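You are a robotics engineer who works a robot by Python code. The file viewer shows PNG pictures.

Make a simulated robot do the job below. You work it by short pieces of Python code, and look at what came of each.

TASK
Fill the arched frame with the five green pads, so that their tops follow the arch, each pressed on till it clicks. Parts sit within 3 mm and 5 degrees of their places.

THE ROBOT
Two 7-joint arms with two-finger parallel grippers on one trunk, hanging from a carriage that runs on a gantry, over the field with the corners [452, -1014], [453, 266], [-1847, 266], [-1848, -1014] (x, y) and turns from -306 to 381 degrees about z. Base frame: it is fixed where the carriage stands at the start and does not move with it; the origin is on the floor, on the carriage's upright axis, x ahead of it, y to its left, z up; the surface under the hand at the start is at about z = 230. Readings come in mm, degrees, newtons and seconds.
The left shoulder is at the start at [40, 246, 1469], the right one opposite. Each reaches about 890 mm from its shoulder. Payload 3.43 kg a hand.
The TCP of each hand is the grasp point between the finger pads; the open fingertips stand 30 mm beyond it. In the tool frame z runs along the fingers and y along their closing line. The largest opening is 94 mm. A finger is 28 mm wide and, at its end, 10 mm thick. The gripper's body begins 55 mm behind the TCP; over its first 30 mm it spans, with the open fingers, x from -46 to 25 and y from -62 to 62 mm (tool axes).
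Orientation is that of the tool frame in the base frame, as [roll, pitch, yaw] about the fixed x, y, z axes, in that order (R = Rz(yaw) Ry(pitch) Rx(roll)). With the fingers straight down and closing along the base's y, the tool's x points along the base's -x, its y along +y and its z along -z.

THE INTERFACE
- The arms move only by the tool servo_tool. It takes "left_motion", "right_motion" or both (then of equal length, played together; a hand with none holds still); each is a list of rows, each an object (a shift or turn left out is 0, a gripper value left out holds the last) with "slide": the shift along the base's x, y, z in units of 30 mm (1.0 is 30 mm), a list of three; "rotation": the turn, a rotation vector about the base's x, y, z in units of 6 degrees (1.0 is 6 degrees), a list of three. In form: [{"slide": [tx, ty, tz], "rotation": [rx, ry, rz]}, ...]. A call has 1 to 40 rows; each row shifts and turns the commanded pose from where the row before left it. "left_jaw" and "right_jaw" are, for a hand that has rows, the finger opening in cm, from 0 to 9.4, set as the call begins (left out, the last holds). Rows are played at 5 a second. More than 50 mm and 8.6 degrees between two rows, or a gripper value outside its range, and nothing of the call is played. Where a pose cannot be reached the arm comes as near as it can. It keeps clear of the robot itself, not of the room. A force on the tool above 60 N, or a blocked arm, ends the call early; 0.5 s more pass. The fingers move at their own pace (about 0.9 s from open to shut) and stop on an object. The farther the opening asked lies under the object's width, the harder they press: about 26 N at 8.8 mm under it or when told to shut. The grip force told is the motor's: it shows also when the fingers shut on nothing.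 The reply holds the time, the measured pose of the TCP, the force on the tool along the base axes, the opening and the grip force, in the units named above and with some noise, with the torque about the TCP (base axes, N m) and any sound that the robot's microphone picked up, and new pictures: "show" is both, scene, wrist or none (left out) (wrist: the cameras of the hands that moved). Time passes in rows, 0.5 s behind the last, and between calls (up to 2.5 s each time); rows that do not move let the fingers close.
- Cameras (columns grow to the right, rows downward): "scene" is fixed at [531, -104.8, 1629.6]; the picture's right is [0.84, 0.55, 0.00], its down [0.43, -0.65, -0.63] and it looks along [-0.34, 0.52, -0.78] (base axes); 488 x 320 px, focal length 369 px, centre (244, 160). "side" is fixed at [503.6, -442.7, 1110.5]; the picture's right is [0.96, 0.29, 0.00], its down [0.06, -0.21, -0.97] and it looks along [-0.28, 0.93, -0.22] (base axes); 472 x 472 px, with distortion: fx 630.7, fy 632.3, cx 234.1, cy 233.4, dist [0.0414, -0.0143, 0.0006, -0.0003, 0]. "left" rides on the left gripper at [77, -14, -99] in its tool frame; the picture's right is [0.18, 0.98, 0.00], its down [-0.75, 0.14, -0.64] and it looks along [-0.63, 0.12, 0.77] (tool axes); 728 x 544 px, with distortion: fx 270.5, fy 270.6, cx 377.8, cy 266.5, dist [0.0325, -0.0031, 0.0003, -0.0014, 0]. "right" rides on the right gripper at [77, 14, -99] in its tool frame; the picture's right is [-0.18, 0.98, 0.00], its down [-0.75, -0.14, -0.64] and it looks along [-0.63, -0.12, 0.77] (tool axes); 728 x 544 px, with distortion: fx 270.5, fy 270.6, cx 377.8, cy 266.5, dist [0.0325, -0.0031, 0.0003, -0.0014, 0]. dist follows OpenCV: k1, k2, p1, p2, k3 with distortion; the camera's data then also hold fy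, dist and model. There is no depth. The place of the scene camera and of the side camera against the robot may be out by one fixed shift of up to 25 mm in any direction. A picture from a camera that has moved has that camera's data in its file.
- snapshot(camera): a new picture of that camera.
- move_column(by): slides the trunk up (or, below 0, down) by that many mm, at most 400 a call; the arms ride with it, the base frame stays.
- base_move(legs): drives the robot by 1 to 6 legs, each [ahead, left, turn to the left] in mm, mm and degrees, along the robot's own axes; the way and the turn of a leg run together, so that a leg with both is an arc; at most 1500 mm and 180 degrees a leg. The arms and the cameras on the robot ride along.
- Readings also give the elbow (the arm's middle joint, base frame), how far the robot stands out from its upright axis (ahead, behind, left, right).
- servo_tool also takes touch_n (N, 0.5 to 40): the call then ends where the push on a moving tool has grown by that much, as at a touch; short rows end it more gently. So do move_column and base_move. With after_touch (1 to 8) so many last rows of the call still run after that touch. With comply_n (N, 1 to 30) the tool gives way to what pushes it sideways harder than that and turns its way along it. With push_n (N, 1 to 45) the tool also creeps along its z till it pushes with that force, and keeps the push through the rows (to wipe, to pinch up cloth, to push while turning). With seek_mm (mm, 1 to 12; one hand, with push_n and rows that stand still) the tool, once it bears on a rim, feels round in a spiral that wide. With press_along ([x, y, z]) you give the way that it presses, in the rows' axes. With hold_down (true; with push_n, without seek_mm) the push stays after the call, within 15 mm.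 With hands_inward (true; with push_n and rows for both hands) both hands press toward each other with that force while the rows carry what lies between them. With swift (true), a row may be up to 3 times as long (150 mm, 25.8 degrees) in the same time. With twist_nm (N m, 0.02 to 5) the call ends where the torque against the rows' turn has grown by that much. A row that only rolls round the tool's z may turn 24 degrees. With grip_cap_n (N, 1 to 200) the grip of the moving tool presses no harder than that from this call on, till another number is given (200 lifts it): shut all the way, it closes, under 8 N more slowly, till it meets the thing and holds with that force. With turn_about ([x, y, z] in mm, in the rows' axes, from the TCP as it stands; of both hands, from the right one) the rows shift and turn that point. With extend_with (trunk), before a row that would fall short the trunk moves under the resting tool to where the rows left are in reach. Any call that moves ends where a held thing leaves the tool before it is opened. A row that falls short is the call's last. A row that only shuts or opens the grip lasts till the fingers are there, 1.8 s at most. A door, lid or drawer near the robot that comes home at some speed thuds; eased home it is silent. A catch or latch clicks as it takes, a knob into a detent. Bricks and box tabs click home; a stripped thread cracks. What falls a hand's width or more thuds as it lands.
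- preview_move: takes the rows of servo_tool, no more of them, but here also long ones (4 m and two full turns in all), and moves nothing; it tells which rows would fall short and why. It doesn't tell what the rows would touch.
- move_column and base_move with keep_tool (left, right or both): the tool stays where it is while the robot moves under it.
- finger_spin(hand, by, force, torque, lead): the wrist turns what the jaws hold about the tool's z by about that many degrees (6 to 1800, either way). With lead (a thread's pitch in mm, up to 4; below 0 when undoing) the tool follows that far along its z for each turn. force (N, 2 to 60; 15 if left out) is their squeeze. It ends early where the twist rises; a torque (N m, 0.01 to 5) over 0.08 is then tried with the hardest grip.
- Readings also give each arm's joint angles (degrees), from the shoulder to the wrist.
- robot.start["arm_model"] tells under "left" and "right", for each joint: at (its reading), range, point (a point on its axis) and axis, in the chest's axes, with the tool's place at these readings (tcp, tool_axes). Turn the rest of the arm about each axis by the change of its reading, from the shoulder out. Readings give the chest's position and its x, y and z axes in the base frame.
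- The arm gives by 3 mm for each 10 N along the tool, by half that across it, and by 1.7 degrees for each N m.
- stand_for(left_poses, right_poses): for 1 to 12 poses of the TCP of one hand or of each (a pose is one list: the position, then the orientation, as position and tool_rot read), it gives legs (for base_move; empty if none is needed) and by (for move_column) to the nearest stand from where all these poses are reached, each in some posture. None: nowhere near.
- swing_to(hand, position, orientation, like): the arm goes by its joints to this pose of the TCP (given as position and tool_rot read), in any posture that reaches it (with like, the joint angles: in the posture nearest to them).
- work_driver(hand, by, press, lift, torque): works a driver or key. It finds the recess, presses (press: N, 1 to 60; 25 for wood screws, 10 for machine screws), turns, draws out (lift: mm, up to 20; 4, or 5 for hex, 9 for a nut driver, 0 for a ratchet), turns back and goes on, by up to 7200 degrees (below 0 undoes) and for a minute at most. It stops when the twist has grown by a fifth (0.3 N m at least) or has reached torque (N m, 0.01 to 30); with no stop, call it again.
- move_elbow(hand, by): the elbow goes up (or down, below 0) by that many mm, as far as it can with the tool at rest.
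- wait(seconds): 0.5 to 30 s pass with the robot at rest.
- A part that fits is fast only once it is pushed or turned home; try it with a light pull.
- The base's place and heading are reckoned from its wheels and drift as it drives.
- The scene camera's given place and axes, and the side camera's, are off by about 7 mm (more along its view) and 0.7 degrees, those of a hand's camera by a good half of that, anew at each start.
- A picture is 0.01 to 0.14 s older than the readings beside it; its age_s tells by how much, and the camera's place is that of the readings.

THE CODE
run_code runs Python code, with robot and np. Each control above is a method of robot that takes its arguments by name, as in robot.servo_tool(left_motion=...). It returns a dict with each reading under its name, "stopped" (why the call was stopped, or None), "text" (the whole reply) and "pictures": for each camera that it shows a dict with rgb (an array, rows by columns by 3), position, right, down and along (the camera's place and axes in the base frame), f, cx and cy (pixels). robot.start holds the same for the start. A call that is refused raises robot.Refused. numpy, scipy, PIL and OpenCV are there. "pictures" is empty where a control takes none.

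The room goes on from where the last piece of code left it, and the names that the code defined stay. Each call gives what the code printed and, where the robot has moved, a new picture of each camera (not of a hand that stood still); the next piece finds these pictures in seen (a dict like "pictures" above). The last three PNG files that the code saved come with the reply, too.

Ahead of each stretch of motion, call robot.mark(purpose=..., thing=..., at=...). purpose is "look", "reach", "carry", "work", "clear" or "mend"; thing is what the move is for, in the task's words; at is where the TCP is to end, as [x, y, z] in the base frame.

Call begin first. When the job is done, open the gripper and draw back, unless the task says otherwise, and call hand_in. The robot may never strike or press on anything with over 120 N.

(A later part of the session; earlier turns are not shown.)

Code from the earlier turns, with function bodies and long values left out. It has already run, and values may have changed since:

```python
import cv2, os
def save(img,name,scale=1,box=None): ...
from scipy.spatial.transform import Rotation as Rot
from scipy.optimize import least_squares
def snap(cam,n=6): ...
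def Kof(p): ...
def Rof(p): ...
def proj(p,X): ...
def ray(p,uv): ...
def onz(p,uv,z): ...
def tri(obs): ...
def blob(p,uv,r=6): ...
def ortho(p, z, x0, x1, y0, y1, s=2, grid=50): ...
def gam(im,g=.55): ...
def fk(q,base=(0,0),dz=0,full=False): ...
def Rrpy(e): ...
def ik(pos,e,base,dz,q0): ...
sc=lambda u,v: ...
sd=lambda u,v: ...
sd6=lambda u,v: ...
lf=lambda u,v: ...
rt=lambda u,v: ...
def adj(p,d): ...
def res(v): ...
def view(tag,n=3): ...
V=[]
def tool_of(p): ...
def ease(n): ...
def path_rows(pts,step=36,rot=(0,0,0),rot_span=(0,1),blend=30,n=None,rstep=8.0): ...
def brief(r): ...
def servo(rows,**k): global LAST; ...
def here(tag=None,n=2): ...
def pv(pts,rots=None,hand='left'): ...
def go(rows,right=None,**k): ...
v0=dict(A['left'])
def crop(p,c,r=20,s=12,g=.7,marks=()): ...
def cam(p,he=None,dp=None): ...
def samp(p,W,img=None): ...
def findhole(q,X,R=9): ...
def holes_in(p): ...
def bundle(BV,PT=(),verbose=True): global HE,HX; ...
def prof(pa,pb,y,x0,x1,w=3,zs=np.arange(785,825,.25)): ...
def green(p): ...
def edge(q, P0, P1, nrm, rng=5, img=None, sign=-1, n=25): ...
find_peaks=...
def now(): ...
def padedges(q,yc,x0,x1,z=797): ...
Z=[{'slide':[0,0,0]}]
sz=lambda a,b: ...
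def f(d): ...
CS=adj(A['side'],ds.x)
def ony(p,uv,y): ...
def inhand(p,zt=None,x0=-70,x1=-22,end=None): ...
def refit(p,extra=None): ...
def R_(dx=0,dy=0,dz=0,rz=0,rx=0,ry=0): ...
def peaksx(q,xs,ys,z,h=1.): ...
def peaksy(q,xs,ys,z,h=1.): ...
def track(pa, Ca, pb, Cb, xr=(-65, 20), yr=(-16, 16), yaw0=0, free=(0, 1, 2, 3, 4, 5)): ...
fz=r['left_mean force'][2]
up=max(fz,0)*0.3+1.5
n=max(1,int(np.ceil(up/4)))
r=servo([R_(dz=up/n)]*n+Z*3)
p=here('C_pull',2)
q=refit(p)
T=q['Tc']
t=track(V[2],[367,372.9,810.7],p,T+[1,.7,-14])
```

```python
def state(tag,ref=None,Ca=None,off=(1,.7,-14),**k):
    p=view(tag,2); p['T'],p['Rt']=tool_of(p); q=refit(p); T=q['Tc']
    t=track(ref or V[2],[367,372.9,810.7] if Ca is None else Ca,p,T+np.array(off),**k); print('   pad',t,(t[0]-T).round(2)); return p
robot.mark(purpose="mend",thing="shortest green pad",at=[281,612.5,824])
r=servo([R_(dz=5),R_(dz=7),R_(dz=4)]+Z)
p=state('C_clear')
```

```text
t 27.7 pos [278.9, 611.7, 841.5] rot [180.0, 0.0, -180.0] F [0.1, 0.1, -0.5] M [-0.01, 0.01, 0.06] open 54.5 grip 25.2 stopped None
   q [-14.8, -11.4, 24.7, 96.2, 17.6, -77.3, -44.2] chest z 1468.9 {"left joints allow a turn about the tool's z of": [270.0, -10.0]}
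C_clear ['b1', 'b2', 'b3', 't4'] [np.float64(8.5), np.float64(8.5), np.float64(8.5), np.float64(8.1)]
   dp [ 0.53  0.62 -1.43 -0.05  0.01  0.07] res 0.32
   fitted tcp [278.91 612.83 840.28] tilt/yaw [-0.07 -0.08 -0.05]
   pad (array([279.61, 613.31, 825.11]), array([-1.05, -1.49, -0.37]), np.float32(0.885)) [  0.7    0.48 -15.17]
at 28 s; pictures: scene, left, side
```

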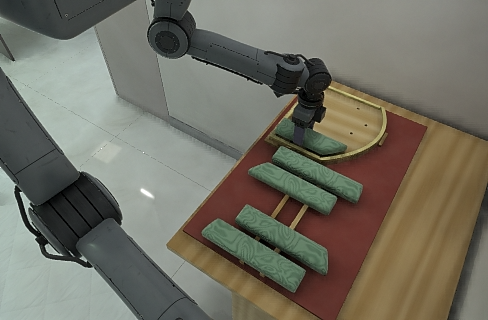

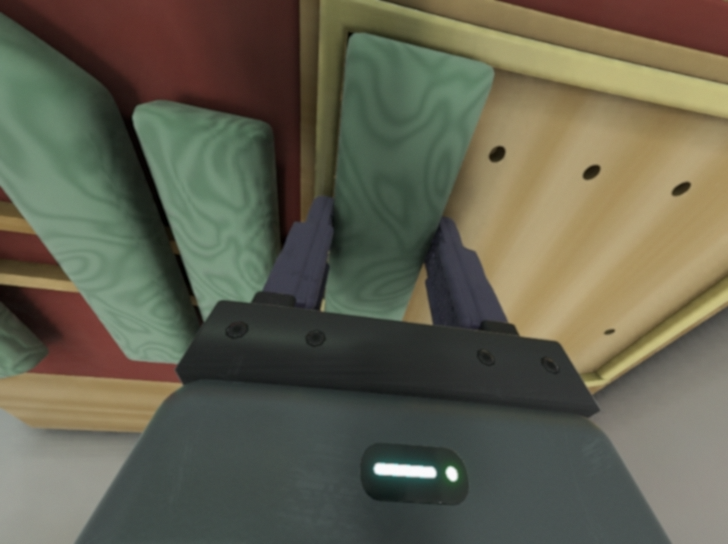

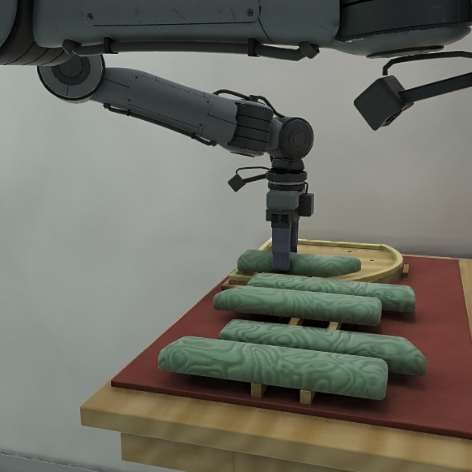

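```python
r=servo([R_(1.2,-.3,-3),R_(dz=-4),R_(dz=-4),R_(dz=-3),R_(dz=-2),R_(dz=-1.5),R_(dz=-1.5)],touch_n=8)
p=state('C_t2')
if now()[2]<828:
    robot.mark(purpose="work",thing="shortest green pad",at=[281,612.5,824])
    for i in range(6):
        r=servo([R_(-.25,-.1,-2.5)]+Z*2)
        p=state('C_p%d'%i)
        if r.get('heard') or r['left_mean force'][2]>38 or r['stopped']: break
```

```text
t 29.8 pos [281.5, 612.1, 825.9] rot [-179.9, 0.2, -180.0] F [0.4, -0.9, 1.7] M [-0.02, 0.0, -0.01] open 54.5 grip 24.7 stopped stopped in row 7 (left hand): the force on the tool changed by as much as was asked; the commanded pose now lies on the row's line, as far along as the tool got
   q [-13.5, -11.9, 26.2, 92.9, 16.4, -74.9, -44.2] chest z 1468.8 {"left joints allow a turn about the tool's z of": [270.0, 0.0], 'stopped in row 7 (left hand)': "the force on the tool changed by as much as was asked; the commanded pose now lies on the row's line, as far along as the tool got"}
C_t2 ['b1', 'b2', 't4'] [np.float64(8.4), np.float64(8.4), np.float64(7.9)]
   dp [0.22 0.23 0.9  0.03 0.01 0.07] res 0.12
   fitted tcp [281.44 612.24 825.83] tilt/yaw [-0.19 -0.28 -0.02]
   pad (array([282.09, 612.58, 810.59]), array([-0.84, -1.67, -0.51]), np.float32(0.884)) [  0.65   0.34 -15.24]
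t 30.4 pos [281.6, 612.1, 825.5] rot [-179.4, 0.0, -179.8] F [-0.6, -0.2, 8.1] M [-0.24, 0.19, -0.19] open 54.5 grip 25.1 stopped None
   q [-13.1, -12.1, 26.9, 92.6, 15.9, -75.2, -44.4] chest z 1469.0 {'left_mean force': [-1.36, -1.26, 8.55], "left joints allow a turn about the tool's z of": [270.0, 0.0]}
C_p0 ['b1', 'b2', 't4'] [np.float64(8.5), np.float64(8.6), np.float64(8.1)]
   dp [-0.08 -0.04 -0.29 -0.04  0.04  0.  ] res 0.11
   fitted tcp [281.4  612.55 825.37] tilt/yaw [-0.69 -0.12  0.01]
   pad (array([281.95, 612.79, 809.96]), array([-1.13, -1.41, -0.42]), np.float32(0.883)) [  0.55   0.24 -15.41]
t 31.1 pos [281.4, 612.4, 825.1] rot [-178.9, 0.0, -179.7] F [-3.6, -1.5, 13.8] M [-0.56, 0.09, -0.02] open 54.5 grip 25.2 stopped None
   q [-12.8, -12.4, 27.6, 92.5, 15.3, -75.4, -44.6] chest z 1468.9 {'left_mean force': [-2.33, -1.72, 14.28], "left joints allow a turn about the tool's z of": [270.0, 0.0], 'heard': 'snap'}
C_p1 ['b1', 'b2', 't4'] [np.float64(8.5), np.float64(8.4), np.float64(7.9)]
   dp [-0.26 -0.03  0.3   0.02  0.01  0.03] res 0.11
   fitted tcp [281.26 612.87 825.09] tilt/yaw [-1.1  -0.17  0.06]
   pad (array([281.91, 613.01, 809.62]), array([-1.64, -1.5 , -0.49]), np.float32(0.879)) [  0.65   0.14 -15.47]
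at 31 s; pictures: scene, left, side
```

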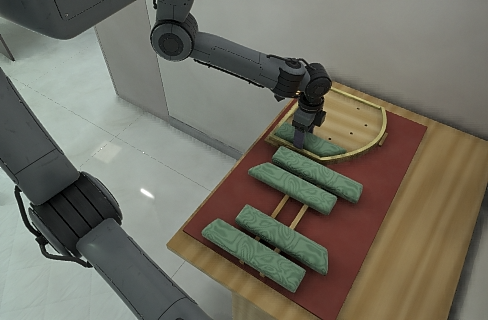

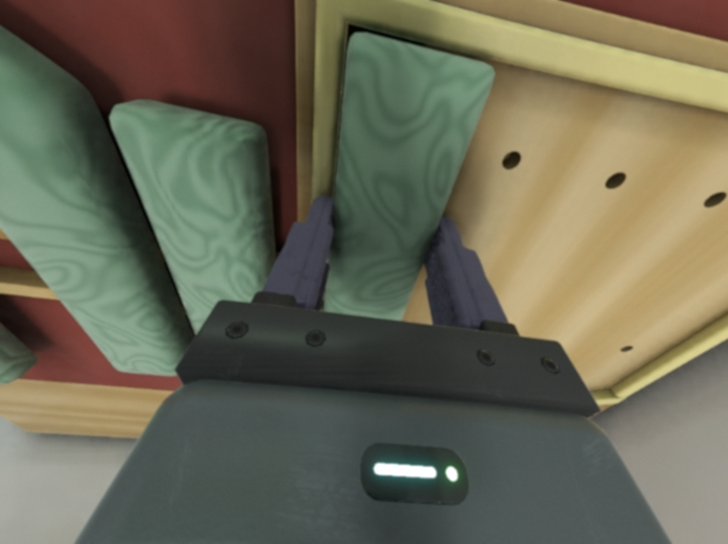

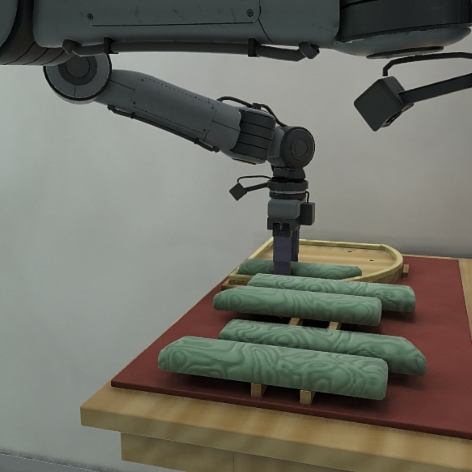

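```python
for i,(dx,dy,dz) in enumerate([(.3,.15,3.),(.2,.05,1.3),(0,0,.6),(0,0,.5),(0,0,.5)]):
    r=servo([R_(dx/2,dy/2,dz/2)]*2+Z*3)
    p=state('C_u%d'%i)
    if r.get('heard') or r['left_mean force'][2]<-2.5 or r['stopped']: break
```

```text
t 32.2 pos [281.4, 612.4, 825.1] rot [-178.9, 0.0, -179.7] F [-0.8, 1.0, 6.6] M [-0.53, 0.04, -0.09] open 54.5 grip 25.2 stopped None
   q [-12.8, -12.4, 27.7, 92.5, 15.3, -75.4, -44.6] chest z 1468.9 {'left_mean force': [-0.86, 0.51, 5.34], "left joints allow a turn about the tool's z of": [270.0, 0.0]}
C_u0 ['b1', 'b2', 't4'] [np.float64(8.5), np.float64(8.5), np.float64(7.9)]
   dp [-0.25 -0.04  0.05 -0.01  0.03  0.02] res 0.13
   fitted tcp [281.28 612.95 824.86] tilt/yaw [-1.13 -0.16  0.05]
   pad (array([281.85, 613.07, 809.59]), array([-2.04, -1.46, -0.56]), np.float32(0.878)) [  0.57   0.12 -15.27]
t 33.3 pos [281.5, 612.1, 825.4] rot [-179.5, 0.0, -179.8] F [-0.9, -0.8, 5.3] M [-0.22, 0.06, -0.01] open 54.5 grip 24.4 stopped None
   q [-13.2, -12.0, 26.7, 92.6, 16.0, -75.1, -44.2] chest z 1468.9 {'left_mean force': [-1.32, -0.93, 4.63], "left joints allow a turn about the tool's z of": [270.0, 0.0], 'heard': 'pop'}
C_u1 ['b1', 'b2', 't4'] [np.float64(8.6), np.float64(8.6), np.float64(8.0)]
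   dp [ 0.51 -0.21 -0.5  -0.06  0.03  0.03] res 0.19
   fitted tcp [281.24 612.5  825.37] tilt/yaw [-0.54 -0.1  -0.01]
   pad (array([281.81, 612.86, 810.03]), array([-1.46, -1.37, -0.51]), np.float32(0.886)) [  0.57   0.36 -15.34]
at 33 s; pictures: scene, side
```

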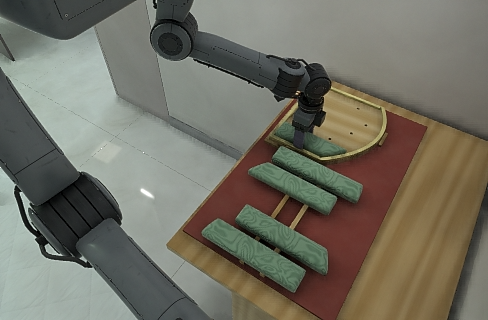

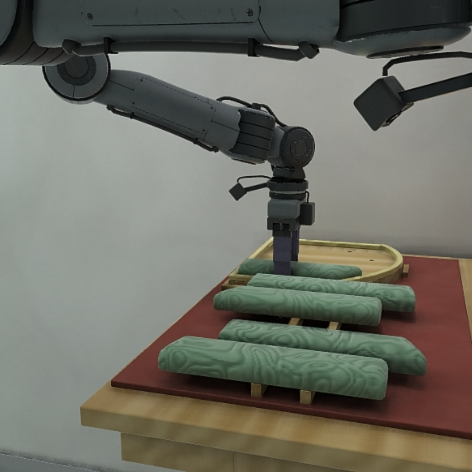

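```python
robot.mark(purpose="mend",thing="shortest green pad",at=[281,612.5,833])
r=servo(Z*3+[R_(dz=5),R_(dz=5)],left_jaw=6.3)
p=state('C_open',off=(1,.3,-24))
r=servo(Z,left_jaw=4.5)
p=state('C_regrip',off=(1,.3,-24))
```

```text
t 35.5 pos [281.4, 612.5, 834.6] rot [179.8, 0.0, -179.7] F [0.7, 0.4, 0.2] M [-0.01, -0.01, -0.01] open 62.5 grip 0.0 stopped None
   q [-14.3, -11.4, 25.0, 94.7, 17.1, -76.0, -43.8] chest z 1468.9 {"left joints allow a turn about the tool's z of": [270.0, -10.0], 'heard': 'snap'}
C_open ['b1', 'b2', 'b3', 't4'] [np.float64(8.5), np.float64(8.4), np.float64(8.4), np.float64(7.8)]
   dp [ 0.4  -0.2   0.11 -0.01  0.04 -0.02] res 0.09
   fitted tcp [281.23 612.53 833.25] tilt/yaw [ 0.27 -0.16  0.08]
   pad (array([281.43, 612.85, 809.6 ]), array([-2.15, -1.12, -0.48]), np.float32(0.918)) [  0.2    0.32 -23.65]
t 36.5 pos [280.4, 612.3, 834.4] rot [179.8, 0.0, -179.7] F [-0.1, 0.7, -0.5] M [0.01, -0.04, 0.01] open 51.4 grip 18.0 stopped None
   q [-14.3, -11.4, 24.9, 94.6, 17.1, -76.0, -43.7] chest z 1468.9 {'left_mean force': [0.33, 0.11, -0.1], "left joints allow a turn about the tool's z of": [270.0, -10.0]}
C_regrip ['b1', 'b2', 'b3', 't4'] [np.float64(8.5), np.float64(8.5), np.float64(8.4), np.float64(7.8)]
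   dp [ 0.41 -0.96 -0.13 -0.02  0.03 -0.08] res 0.1
   fitted tcp [281.49 612.03 834.22] tilt/yaw [ 0.09 -0.21  0.07]
   pad (array([281.7 , 612.81, 809.55]), array([-2.38, -1.88, -0.6 ]), np.float32(0.879)) [  0.21   0.78 -24.67]
at 37 s; pictures: scene, left, side
```

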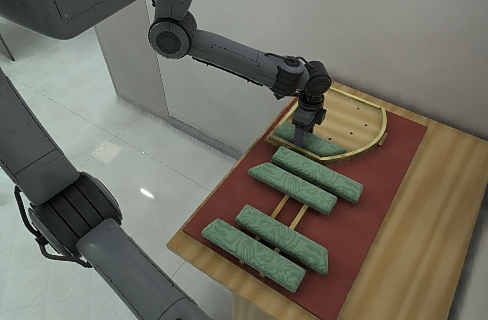

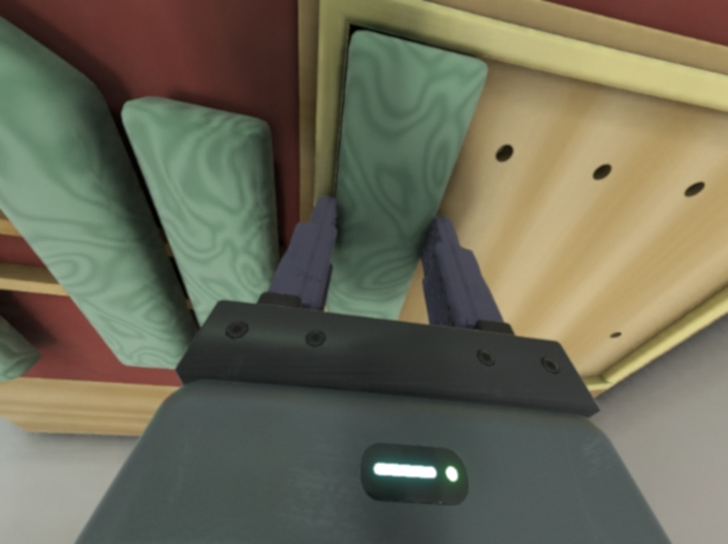

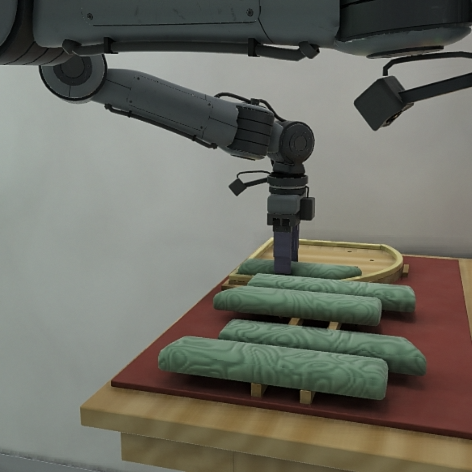

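```python
robot.mark(purpose="work",thing="shortest green pad",at=[281,612.5,833])
r=servo([R_(dz=-2.5)]*2+Z*3)
p=state('C_p',off=(.3,.5,-24))
r=servo([R_(dz=2.5),R_(dz=2.),R_(dz=1.2),R_(dz=.8)]+Z*3)
p=state('C_pull',off=(.3,.5,-24))
```

```text
t 37.6 pos [280.5, 612.3, 834.4] rot [179.8, -0.1, -179.7] F [-4.2, -3.1, 16.1] M [-0.08, -0.09, 0.1] open 51.3 grip 17.2 stopped None
   q [-14.3, -11.3, 24.8, 94.5, 17.2, -76.0, -43.6] chest z 1469.0 {'left_mean force': [-4.07, -2.62, 15.01], "left joints allow a turn about the tool's z of": [270.0, 0.0]}
C_p ['b1', 'b2', 'b3', 't4'] [np.float64(8.5), np.float64(8.5), np.float64(8.4), np.float64(7.8)]
   dp [ 0.35 -0.88 -0.13 -0.01  0.02 -0.07] res 0.13
   fitted tcp [281.54 612.09 834.15] tilt/yaw [ 0.09 -0.17  0.08]
   pad (array([281.68, 612.83, 809.6 ]), array([-2.64, -1.87, -0.61]), np.float32(0.882)) [  0.14   0.74 -24.55]
t 39.1 pos [280.9, 612.0, 836.3] rot [179.8, 0.0, -179.8] F [-0.2, 0.4, -0.4] M [-0.01, -0.01, 0.0] open 49.5 grip 12.8 stopped None
   q [-14.4, -11.3, 24.8, 94.9, 17.2, -76.2, -43.6] chest z 1468.9 {'left_mean force': [0.17, 0.1, -0.4], "left joints allow a turn about the tool's z of": [270.0, -10.0]}
C_pull ['b1', 'b2', 'b3', 't4'] [np.float64(8.4), np.float64(8.4), np.float64(8.4), np.float64(7.8)]
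   dp [ 0.11 -0.75  0.34  0.02  0.02 -0.02] res 0.1
   fitted tcp [281.47 612.1  835.47] tilt/yaw [ 0.17 -0.2   0.04]
   pad (array([281.62, 612.9 , 809.29]), array([-3.38, -1.77, -0.66]), np.float32(0.869)) [  0.15   0.8  -26.18]
at 39 s; pictures: scene, side
```

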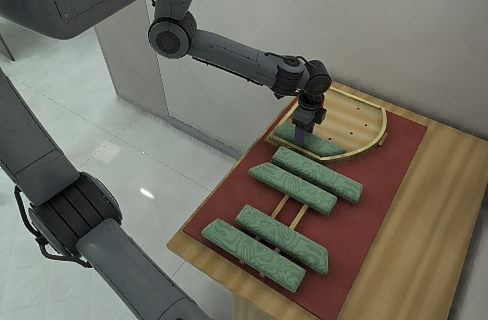

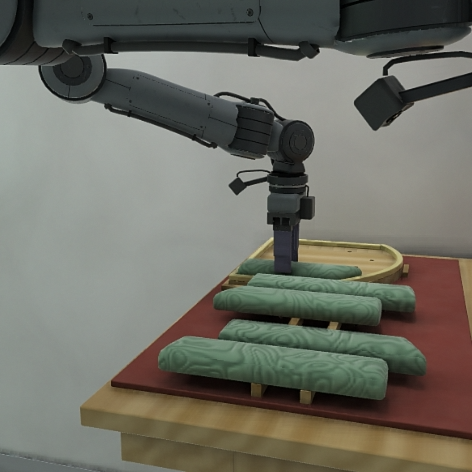

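```python
CC=[367.1,372.9,810.7]
def trk(p,Cb,flip=False,**k):
    return track(V[2],CC,p,np.array(Cb,float),yaw0=180 if flip else 0,**k)
PADS={}
for nm,y,fl in [('A',225,True),('B',299,False),('D',447,True),('E',521,False)]:
    for pp in [V[2],v0]:
        print(nm,pp['tag'],trk(pp,[367.3,y,810.7],fl,xr=(-55,15) if nm in 'BD' else (-55,55),yr=(-13,13),free=(0,1,5)))
robot.mark(purpose="clear",thing="shortest green pad",at=[281,612,870])
c=now()
rows=path_rows([c,c+[0,0,42],[367.3,299,880],[367.3,299,853]],step=36,blend=22)
print(robot.preview_move(left_motion=rows)['text'])
r=servo(Z,left_jaw=6.3)
robot.mark(purpose="reach",thing="green pad for the far side",at=[367.3,299,829])
r=go(rows)
p=here('aboveB',2); q=cam(p)
print(trk(p,[367.3,299,810]),padedges(q,299,300,350))
```

```text
A overC (array([367.45, 224.4 , 810.7 ]), array([ 0.  ,  0.  , -0.05]), np.float32(0.906))
A start (array([367.72, 224.17, 810.7 ]), array([ 0. ,  0. , -0.1]), np.float32(0.888))
B overC (array([366.63, 298.46, 810.7 ]), array([ 0.  ,  0.  , -0.19]), np.float32(0.923))
B start (array([366.78, 297.98, 810.7 ]), array([ 0.  ,  0.  , -0.34]), np.float32(0.963))
D overC (array([367.62, 447.06, 810.7 ]), array([0.  , 0.  , 0.27]), np.float32(0.819))
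D start (array([368.19, 446.72, 810.7 ]), array([0. , 0. , 0.2]), np.float32(0.855))
E overC (array([366.37, 521.2 , 810.7 ]), array([0.  , 0.  , 1.68]), np.float32(0.816))
E start (array([366.95, 520.1 , 810.7 ]), array([0.  , 0.  , 0.21]), np.float32(0.842))
every row is in reach
t 39.9 pos [280.9, 612.0, 836.4] rot [179.8, 0.0, -179.8] F [-1.2, 0.3, 0.4] M [0.0, 0.0, -0.02] open 63.0 grip 0.0 stopped None
   q [-14.4, -11.3, 24.8, 95.0, 17.2, -76.3, -43.6] chest z 1468.9 {'left_mean force': [-0.27, -0.22, -0.4], "left joints allow a turn about the tool's z of": [270.0, -10.0]}
t 43.2 pos [367.4, 299.2, 854.7] rot [179.8, 0.0, -179.8] F [-0.1, -0.1, -1.0] M [0.01, 0.01, -0.01] open 63.0 grip 0.1 stopped None
   q [-1.1, -7.2, -30.9, 78.2, 38.1, -78.6, -6.6] chest z 1468.9 {"left joints allow a turn about the tool's z of": [350.0, -10.0]}
   cam-derived tcp [367.83 298.91 853.4 ] rpy [179.82   0.19 179.99] view 22
(array([367.02, 298.11, 809.57]), array([ 0.53, -1.57, -0.29]), np.float32(0.894)) [[270.23  -0.17   0.12]
 [326.78  -0.21   0.18]]
at 43 s; pictures: scene, left, side
```

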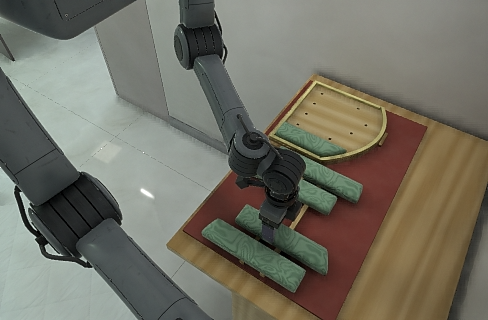

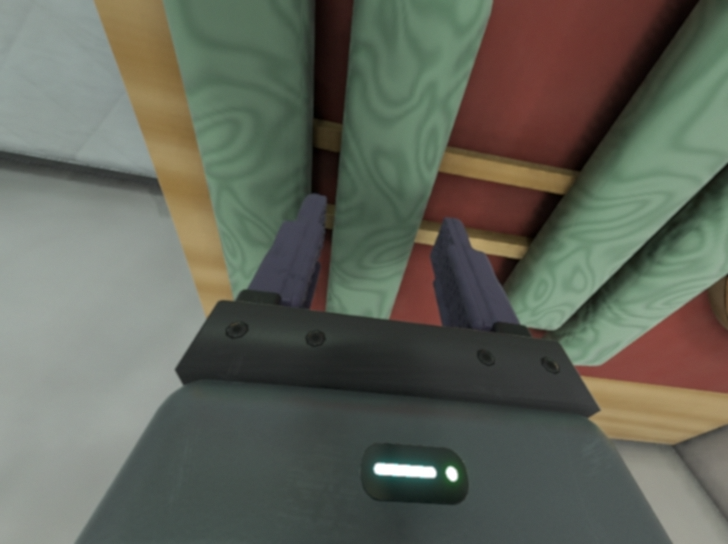

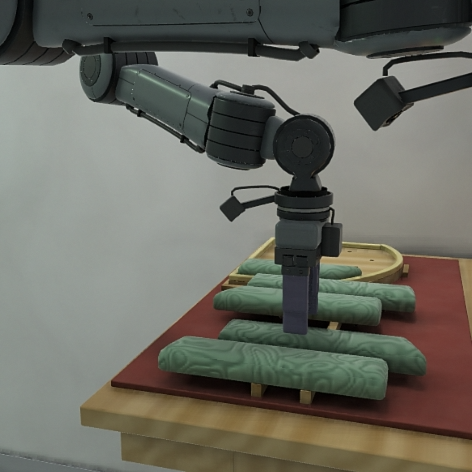

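```python
r=go(path_rows([[0,0,0],[0,-1.0,-26]],step=12,rot=(.15,0,0)),touch_n=8)
if r['stopped'] is None:
    r=servo(Z,left_jaw=4.5)
    p=here('B_shut',2); T=cam(p)['Tc']; t=trk(p,T+[0,.7,-19]); print(t,(t[0]-T).round(2),inhand(p,zt=32))
```

```text
t 44.7 pos [367.6, 298.5, 827.8] rot [179.7, -0.1, -179.7] F [0.8, 0.1, 0.9] M [-0.01, -0.04, 0.01] open 63.0 grip 0.0 stopped None
   q [-1.0, -9.4, -27.4, 72.7, 33.7, -73.5, -5.0] chest z 1468.8 {"left joints allow a turn about the tool's z of": [340.0, 0.0]}
t 45.4 pos [367.6, 298.5, 827.7] rot [179.7, -0.1, -179.7] F [-0.5, 0.5, -0.1] M [0.06, -0.01, -0.01] open 54.7 grip 24.4 stopped None
   q [-1.0, -9.4, -27.4, 72.7, 33.8, -73.5, -5.0] chest z 1468.8 {'left_mean force': [-0.2, 0.3, -0.04], "left joints allow a turn about the tool's z of": [340.0, 0.0]}
   cam-derived tcp [367.25 300.06 827.19] rpy [ 179.67    0.22 -179.87] view 23
(array([367.76, 300.49, 810.13]), array([-2.28, -2.35, -0.72]), np.float32(0.823)) [  0.51   0.43 -17.06] {'dy': np.float64(1.26), 'yaw': np.float64(-0.16), 'w': np.float64(57.89), 'sd': array([0.12, 0.13])}
at 45 s; pictures: scene, left, side
```

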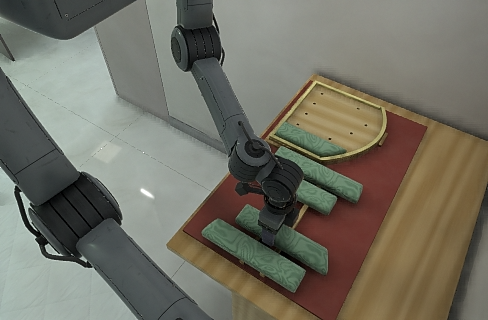

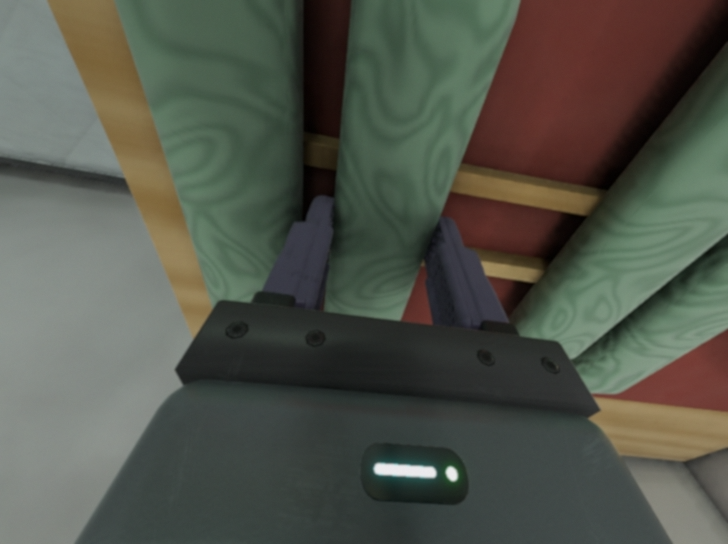

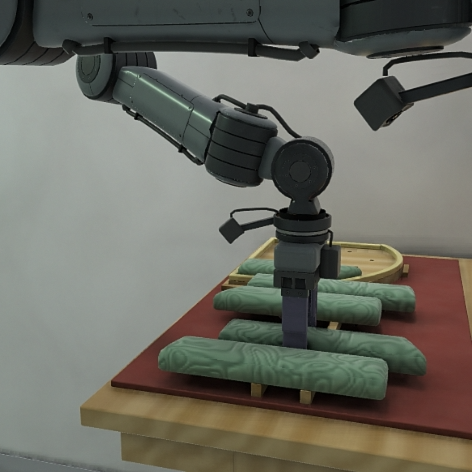

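```python
robot.mark(purpose="carry",thing="green pad for the far side",at=[301.3,843.8,827.5])
c=np.array([367.5,298.8,827.5])
r=go(path_rows([c,c+[0,0,72],[301.3,843.8,897],[301.3,843.8,848]],step=38,blend=26))
p=here('B_low',3); q=refit(p); T=q['Tc']; t=trk(p,T+[0,.7,-18]); print(t,(t[0]-T).round(2),inhand(p,zt=30.5))
save(ortho(q,T[2]-30.5,190,420,650,900,5,grid=10),'a.png')
sv=snap('side',3); u=proj(CS,[320,844,800])[0].astype(int)
save(gam(sv['flt'],.8),'b.png',9,(u[0]-85,u[1]-35,u[0]+85,u[1]+45))
```

```text
t 50.4 pos [301.2, 843.4, 847.6] rot [179.7, -0.1, -179.7] F [-0.5, -0.1, -0.1] M [0.05, 0.01, -0.03] open 54.6 grip 24.1 stopped None
   q [6.6, 6.8, 52.4, 69.2, 5.7, -78.3, -58.3] chest z 1468.8 {"left joints allow a turn about the tool's z of": [240.0, -360.0]}
   cam-derived tcp [301.38 843.74 846.37] rpy [ 179.66    0.06 -179.89] view 24
B_low ['b3', 't1', 't2'] [np.float64(8.4), np.float64(8.0), np.float64(7.7)]
   dp [ 0.2  -1.08  1.69 -0.03 -0.01  0.04] res 0.12
   fitted tcp [301.58 842.66 848.07] tilt/yaw [ 0.31 -0.07  0.15]
(array([303.36, 843.32, 829.06]), array([-0.1 , -3.5 , -0.42]), np.float32(0.768)) [  1.78   0.66 -19.01] {'dy': np.float64(2.41), 'yaw': np.float64(0.16), 'w': np.float64(59.93), 'sd': array([0.09, 0.06])}
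at 50 s; pictures: scene, left, side, a.png, b.png
```

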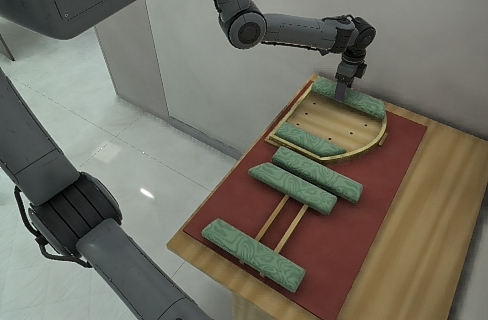

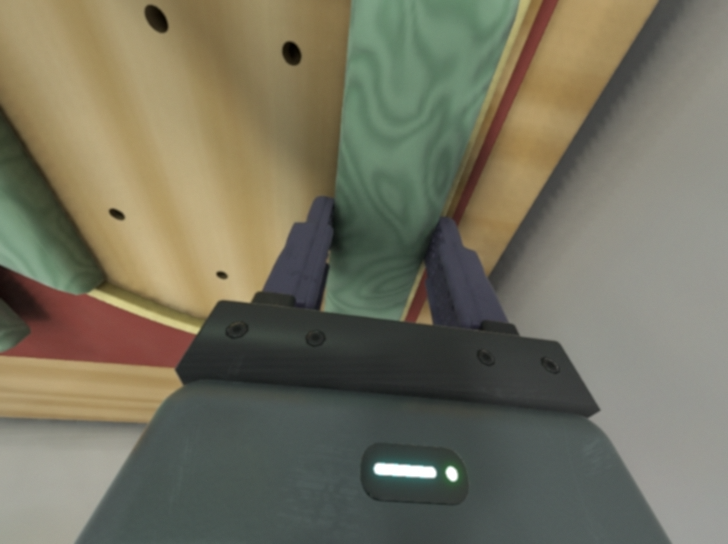

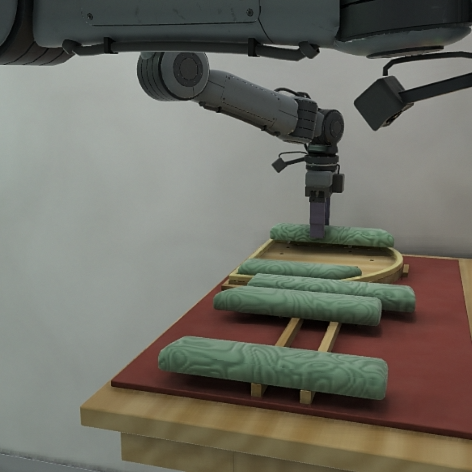

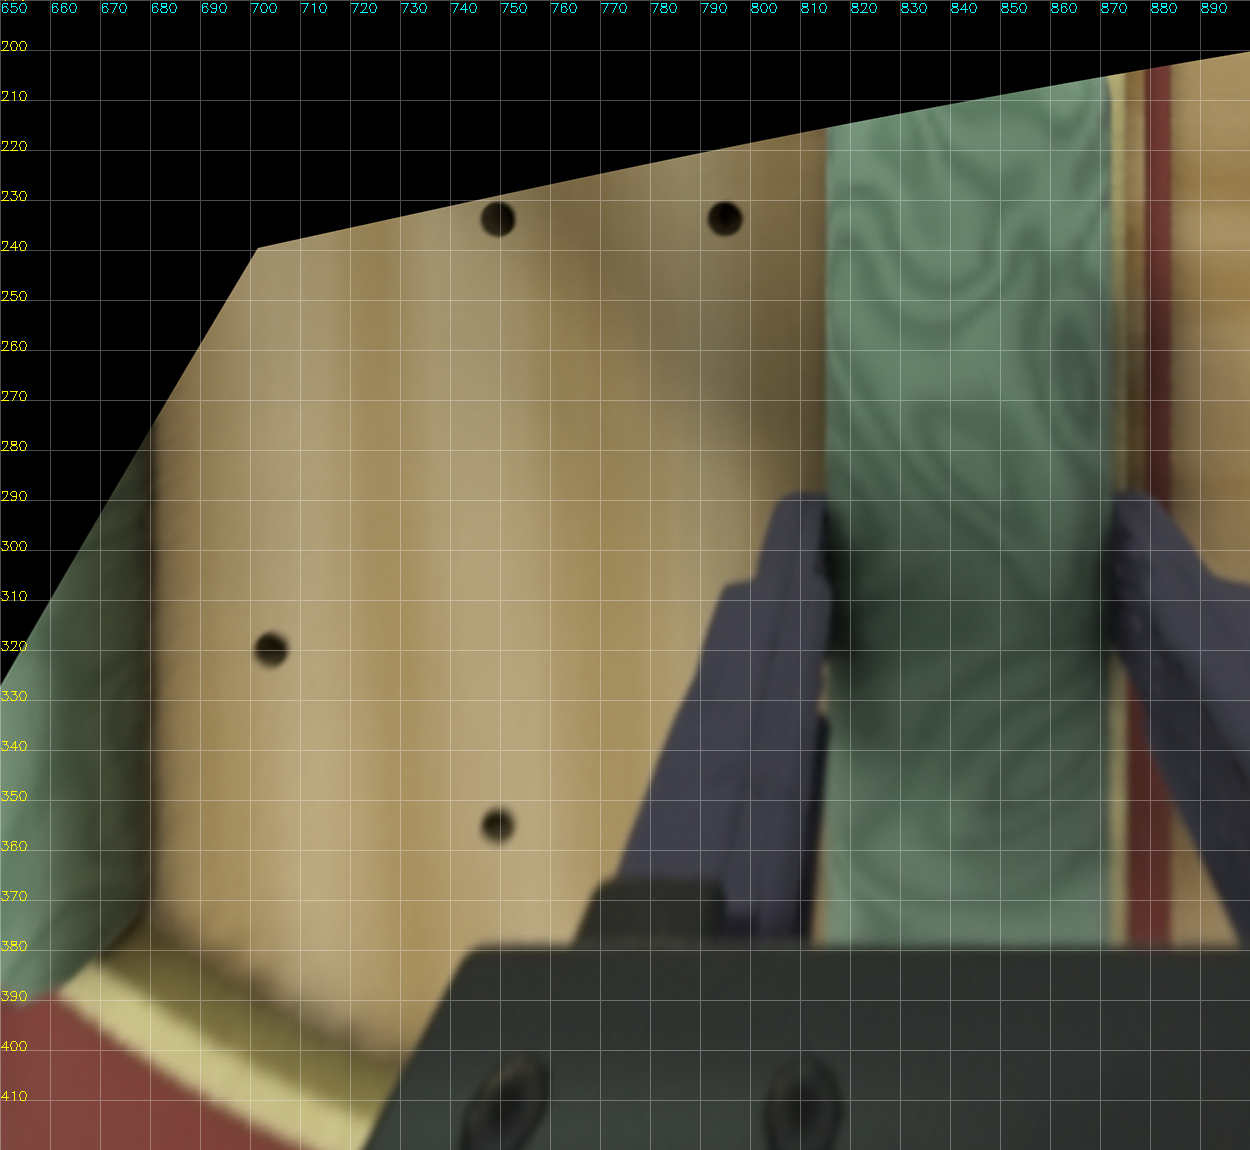

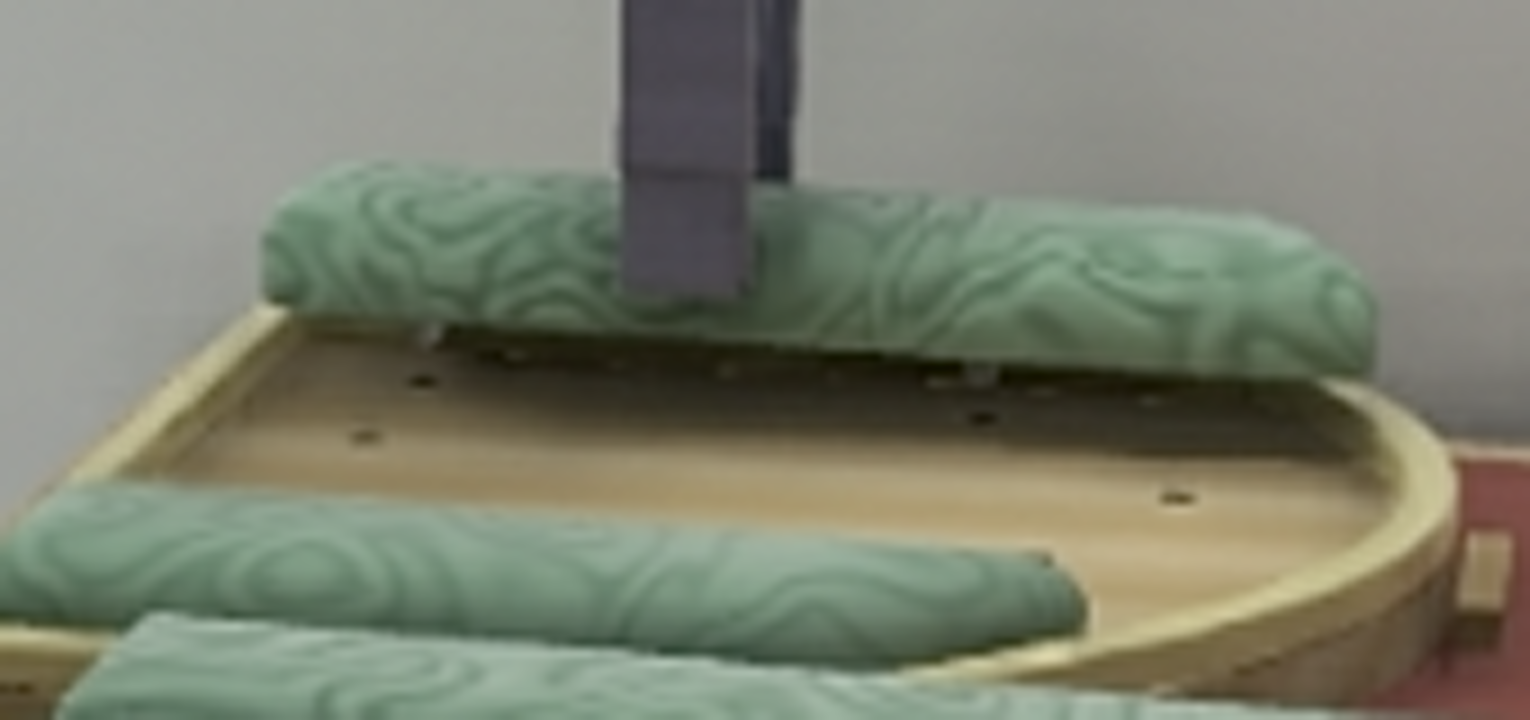

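```python
def st(tag,flip=False,dz=-19):
    p=view(tag,2); p['T'],p['Rt']=tool_of(p); q=refit(p); T=q['Tc']; t=trk(p,T+[0,.7,dz],flip); print('   pad',t,(t[0]-T).round(2)); return p
r=servo([R_(-.8,1.0,-4),R_(dz=-4),R_(dz=-3),R_(dz=-3)]+[R_(dz=-2)]*6,touch_n=8)
p=st('B_touch')
```

```text
t 52.9 pos [302.2, 844.4, 827.5] rot [179.6, 0.1, -179.8] F [1.6, 0.9, -0.9] M [-0.16, -0.11, -0.03] open 54.6 grip 23.7 stopped stopped in row 10 (left hand): the force on the tool changed by as much as was asked; the commanded pose now lies on the row's line, as far along as the tool got
   q [8.2, 7.5, 53.2, 63.9, 8.2, -74.2, -61.4] chest z 1469.3 {"left joints allow a turn about the tool's z of": [250.0, -350.0], 'heard': 'snap', 'stopped in row 10 (left hand)': "the force on the tool changed by as much as was asked; the commanded pose now lies on the row's line, as far along as the tool got"}
B_touch ['b3', 't1'] [np.float64(8.5), np.float64(8.2)]
   dp [ 0.74 -0.47  0.07  0.    0.    0.1 ] res 0.06
   fitted tcp [300.89 843.73 827.26] tilt/yaw [ 0.42 -0.21  0.15]
   pad (array([302.63, 844.39, 808.45]), array([ 0.17, -3.55, -0.39]), np.float32(0.787)) [  1.74   0.66 -18.81]
at 53 s; pictures: scene, left, side
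```

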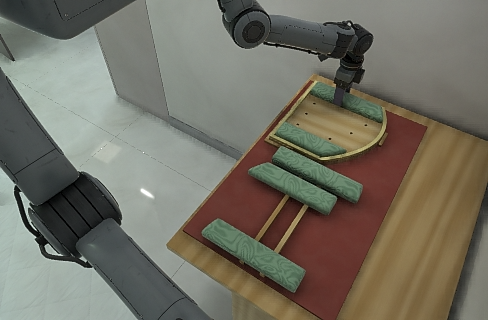

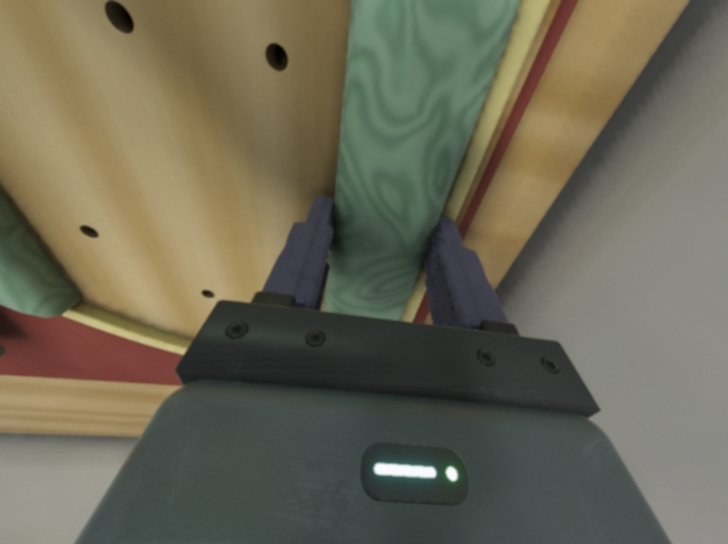

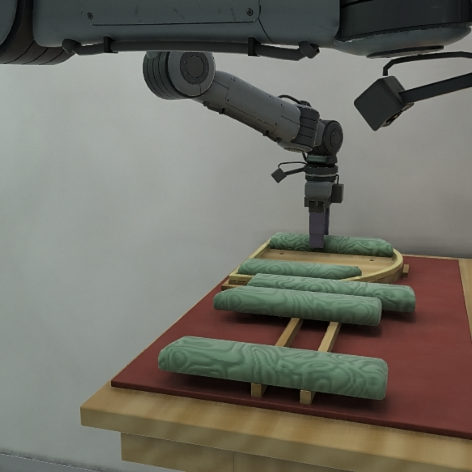

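```python
robot.mark(purpose="work",thing="green pad for the far side",at=[301.3,843.8,827.3])
r=servo([R_(dz=-2.5)]*2+Z*2)
f=r['left_mean force'][2]; up=f*.3+1.2
r=servo([R_(dz=up*.45),R_(dz=up*.35),R_(dz=up*.2)]+Z*3)
p=st('B_pull')
```

```text
t 53.7 pos [302.2, 844.4, 827.5] rot [179.6, 0.1, -179.8] F [-0.7, -4.5, 10.4] M [0.07, 0.07, 0.06] open 54.6 grip 24.6 stopped None
   q [8.1, 7.4, 53.3, 63.9, 8.1, -74.2, -61.4] chest z 1469.9 {'left_mean force': [-1.19, -3.97, 10.83], "left joints allow a turn about the tool's z of": [250.0, -350.0]}
t 55.0 pos [302.2, 844.4, 827.5] rot [179.6, 0.1, -179.8] F [1.8, 0.1, -1.2] M [0.12, 0.1, 0.13] open 54.6 grip 24.3 stopped None
   q [8.1, 7.4, 53.3, 64.0, 8.1, -74.2, -61.4] chest z 1469.8 {'left_mean force': [2.35, 1.6, -0.98], "left joints allow a turn about the tool's z of": [250.0, -350.0]}
B_pull ['b3', 't1'] [np.float64(8.5), np.float64(8.2)]
   dp [ 0.78 -0.52 -0.07  0.01  0.01  0.13] res 0.07
   fitted tcp [300.87 843.72 827.15] tilt/yaw [ 0.4  -0.23  0.17]
   pad (array([302.66, 844.4 , 808.25]), array([ 0.44, -3.57, -0.33]), np.float32(0.789)) [  1.79   0.68 -18.9 ]
at 55 s; pictures: scene, side
```

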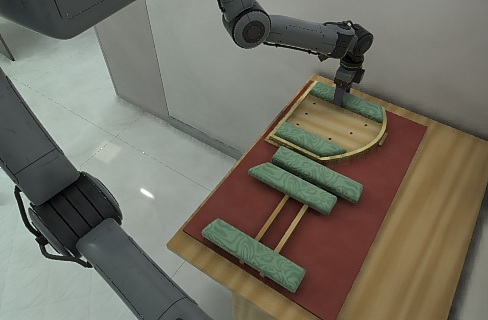

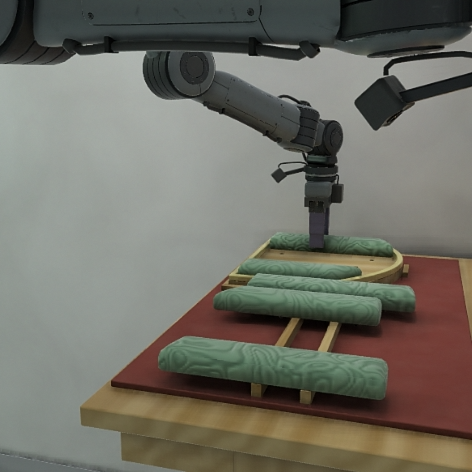

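```python
r=servo([R_(dz=.7)]*2+Z*3)
c=now()
for sg in [1,-1]:
    print(sg,pv([c,c+[0,0,45],[367.4,224,880],[367.4,224,827],[367.4,224,897],[314.3,728.6,897],[314.3,728.6,827],[314.3,728.6,875],[367.5,447,875],[367.5,447,830],[367.5,447,900],[292,670.6,900],[292,670.6,838]],[0,0,0,0,sg*180,0,0,0,0,0,-sg*180,0]))
```

```text
t 56.1 pos [300.3, 844.1, 828.8] rot [179.5, 0.2, -179.6] F [0.7, 2.4, -6.4] M [0.16, 0.08, -0.01] open 54.6 grip 23.9 stopped None
   q [8.0, 7.3, 53.3, 64.2, 8.2, -74.2, -61.3] chest z 1469.8 {'left_mean force': [1.55, 1.83, -5.28], "left joints allow a turn about the tool's z of": [250.0, -350.0]}
1 every row is in reach
-1 every row is in reach
at 56 s; pictures: scene, side
```

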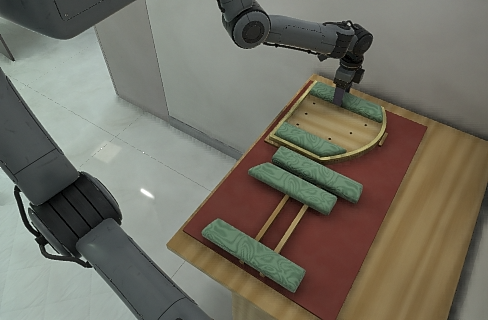

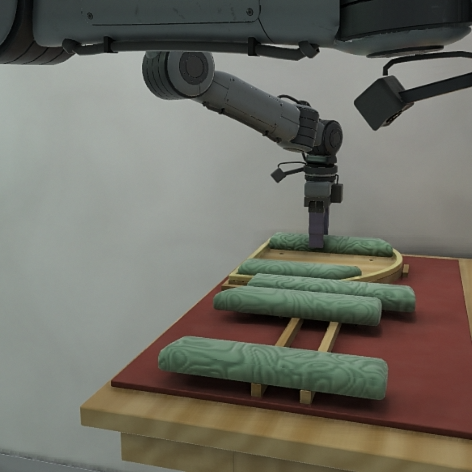

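```python
robot.mark(purpose="clear",thing="green pad for the far side",at=[301,843.8,865])
r=servo([R_(dz=-1.5)],left_jaw=6.3)
c=np.array(r['left_position'])+[0,0,-.3]
robot.mark(purpose="reach",thing="middle green pad",at=[367.4,223.8,827])
r=go(path_rows([c,c+[0,0,48],[367.4,223.8,880],[367.4,223.8,853]],step=40,blend=22,rot=(-.33,.15,-.1),rot_span=(.1,.9)),left_jaw=6.8)
p=here('aboveA',2); q=cam(p)
print(trk(p,[367.4,224.3,810],True,xr=(-20,60)),padedges(q,224.3,300,350))
```

```text
t 56.8 pos [300.6, 844.3, 828.8] rot [179.7, -0.3, -179.6] F [0.7, 0.8, -0.8] M [-0.07, -0.05, -0.02] open 62.6 grip 0.1 stopped None
   q [8.1, 7.6, 53.0, 63.8, 8.3, -74.5, -61.2] chest z 1469.9 {"left joints allow a turn about the tool's z of": [250.0, -350.0]}
t 62.4 pos [366.9, 223.9, 852.5] rot [179.9, -0.4, 179.9] F [0.1, 0.4, -0.4] M [0.01, -0.01, 0.03] open 67.8 grip 0.1 stopped None
   q [4.8, -7.0, -39.1, 71.3, 12.5, -79.5, 27.1] chest z 1470.0 {"left joints allow a turn about the tool's z of": [350.0, -20.0]}
   cam-derived tcp [366.52 225.14 850.85] rpy [179.99  -0.19 179.79] view 27
(array([370.11, 224.57, 803.11]), array([-0.1 , -3.1 ,  0.34]), np.float32(0.871)) [[196.36  -0.19   0.06]
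 [252.78  -0.06   0.09]]
at 62 s; pictures: scene, left, side
```

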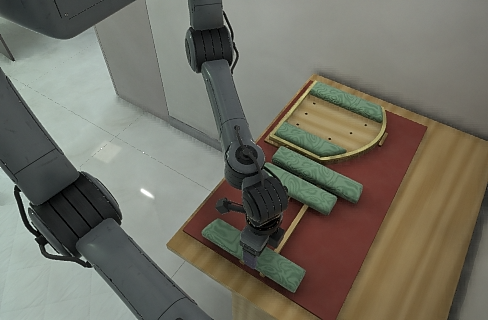

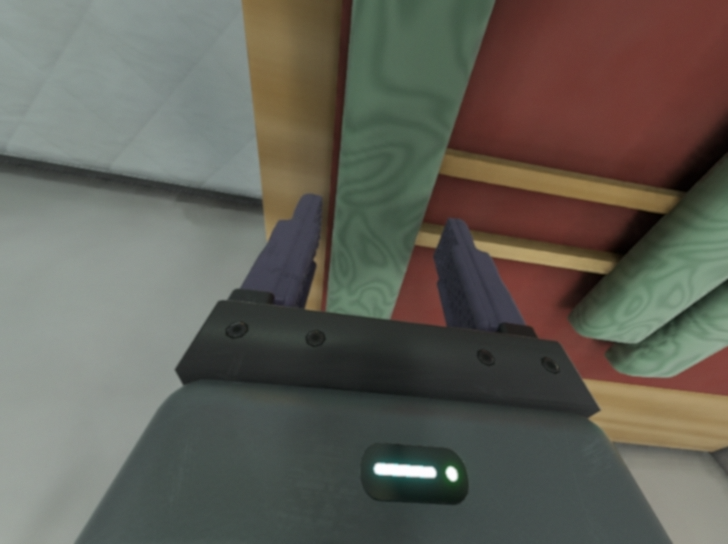

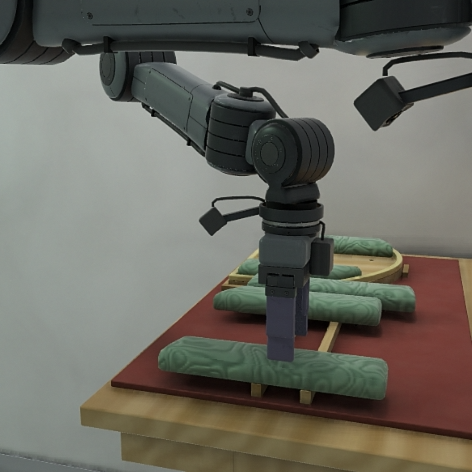

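```python
print(trk(p,[367.4,224.3,809.3],True,xr=(-20,60),free=(0,1,5)))
r=go(path_rows([[0,0,0],[.8,-.7,-25]],step=12,rot=(0,-.2,.2)),touch_n=8)
if r['stopped'] is None:
    p=here('A_open',2); q=cam(p); T=q['Tc']; print(trk(p,[367.4,224.3,810],True,xr=(-10,65),free=(0,1,5)),peaksx(q,np.arange(320,415,.25),np.arange(300,340,1.),780,2))
    r=servo(Z,left_jaw=4.5)
    p=here('A_shut',2); q=cam(p); T=q['Tc']; t=trk(p,[367.4,224.3,810],True,xr=(-10,65),free=(0,1,5)); print(t,(t[0]-T).round(2),inhand(p,zt=30.5),peaksx(q,np.arange(320,415,.25),np.arange(300,340,1.),780,2))
```

```text
(array([366.79, 224.06, 809.3 ]), array([0.  , 0.  , 0.63]), np.float32(0.863))
t 64.0 pos [367.1, 224.2, 825.4] rot [-179.8, 0.0, -179.6] F [-0.1, 0.1, 0.2] M [0.01, 0.0, -0.02] open 67.8 grip 0.0 stopped None
   q [5.6, -8.6, -37.7, 65.1, 11.7, -74.3, 27.3] chest z 1470.0 {"left joints allow a turn about the tool's z of": [350.0, -10.0]}
   cam-derived tcp [368.13 222.75 825.26] rpy [-179.76    0.16 -179.8 ] view 28
(array([370.82, 224.14, 810.  ]), array([ 0.  ,  0.  , -0.26]), np.float32(0.214)) [(330.75, 5.5), (335.25, 4.7), (347.25, -8.6), (382.25, 2.7), (391.5, 4.8), (403.75, -5.0)]
t 65.0 pos [367.3, 224.3, 825.4] rot [-179.8, 0.0, -179.6] F [0.3, 0.2, -0.7] M [-0.01, -0.03, 0.01] open 54.9 grip 25.7 stopped None
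   q [5.6, -8.6, -37.8, 65.0, 11.7, -74.3, 27.3] chest z 1469.9 {'left_mean force': [-0.14, 0.01, 0.05], "left joints allow a turn about the tool's z of": [350.0, -10.0]}
   cam-derived tcp [368.23 222.78 825.36] rpy [-179.77    0.16 -179.79] view 29
(array([370.54, 223.35, 810.  ]), array([ 0.  ,  0.  , -0.25]), np.float32(0.183)) [  2.31   0.57 -15.36] {'dy': np.float64(0.8), 'yaw': np.float64(-0.17), 'w': np.float64(57.91), 'sd': array([0.06, 0.08])} [(330.25, 5.3), (334.5, 4.6), (346.75, -8.5), (381.75, 2.6), (390.75, 6.1), (403.25, -7.4)]
at 65 s; pictures: scene, left, side
```

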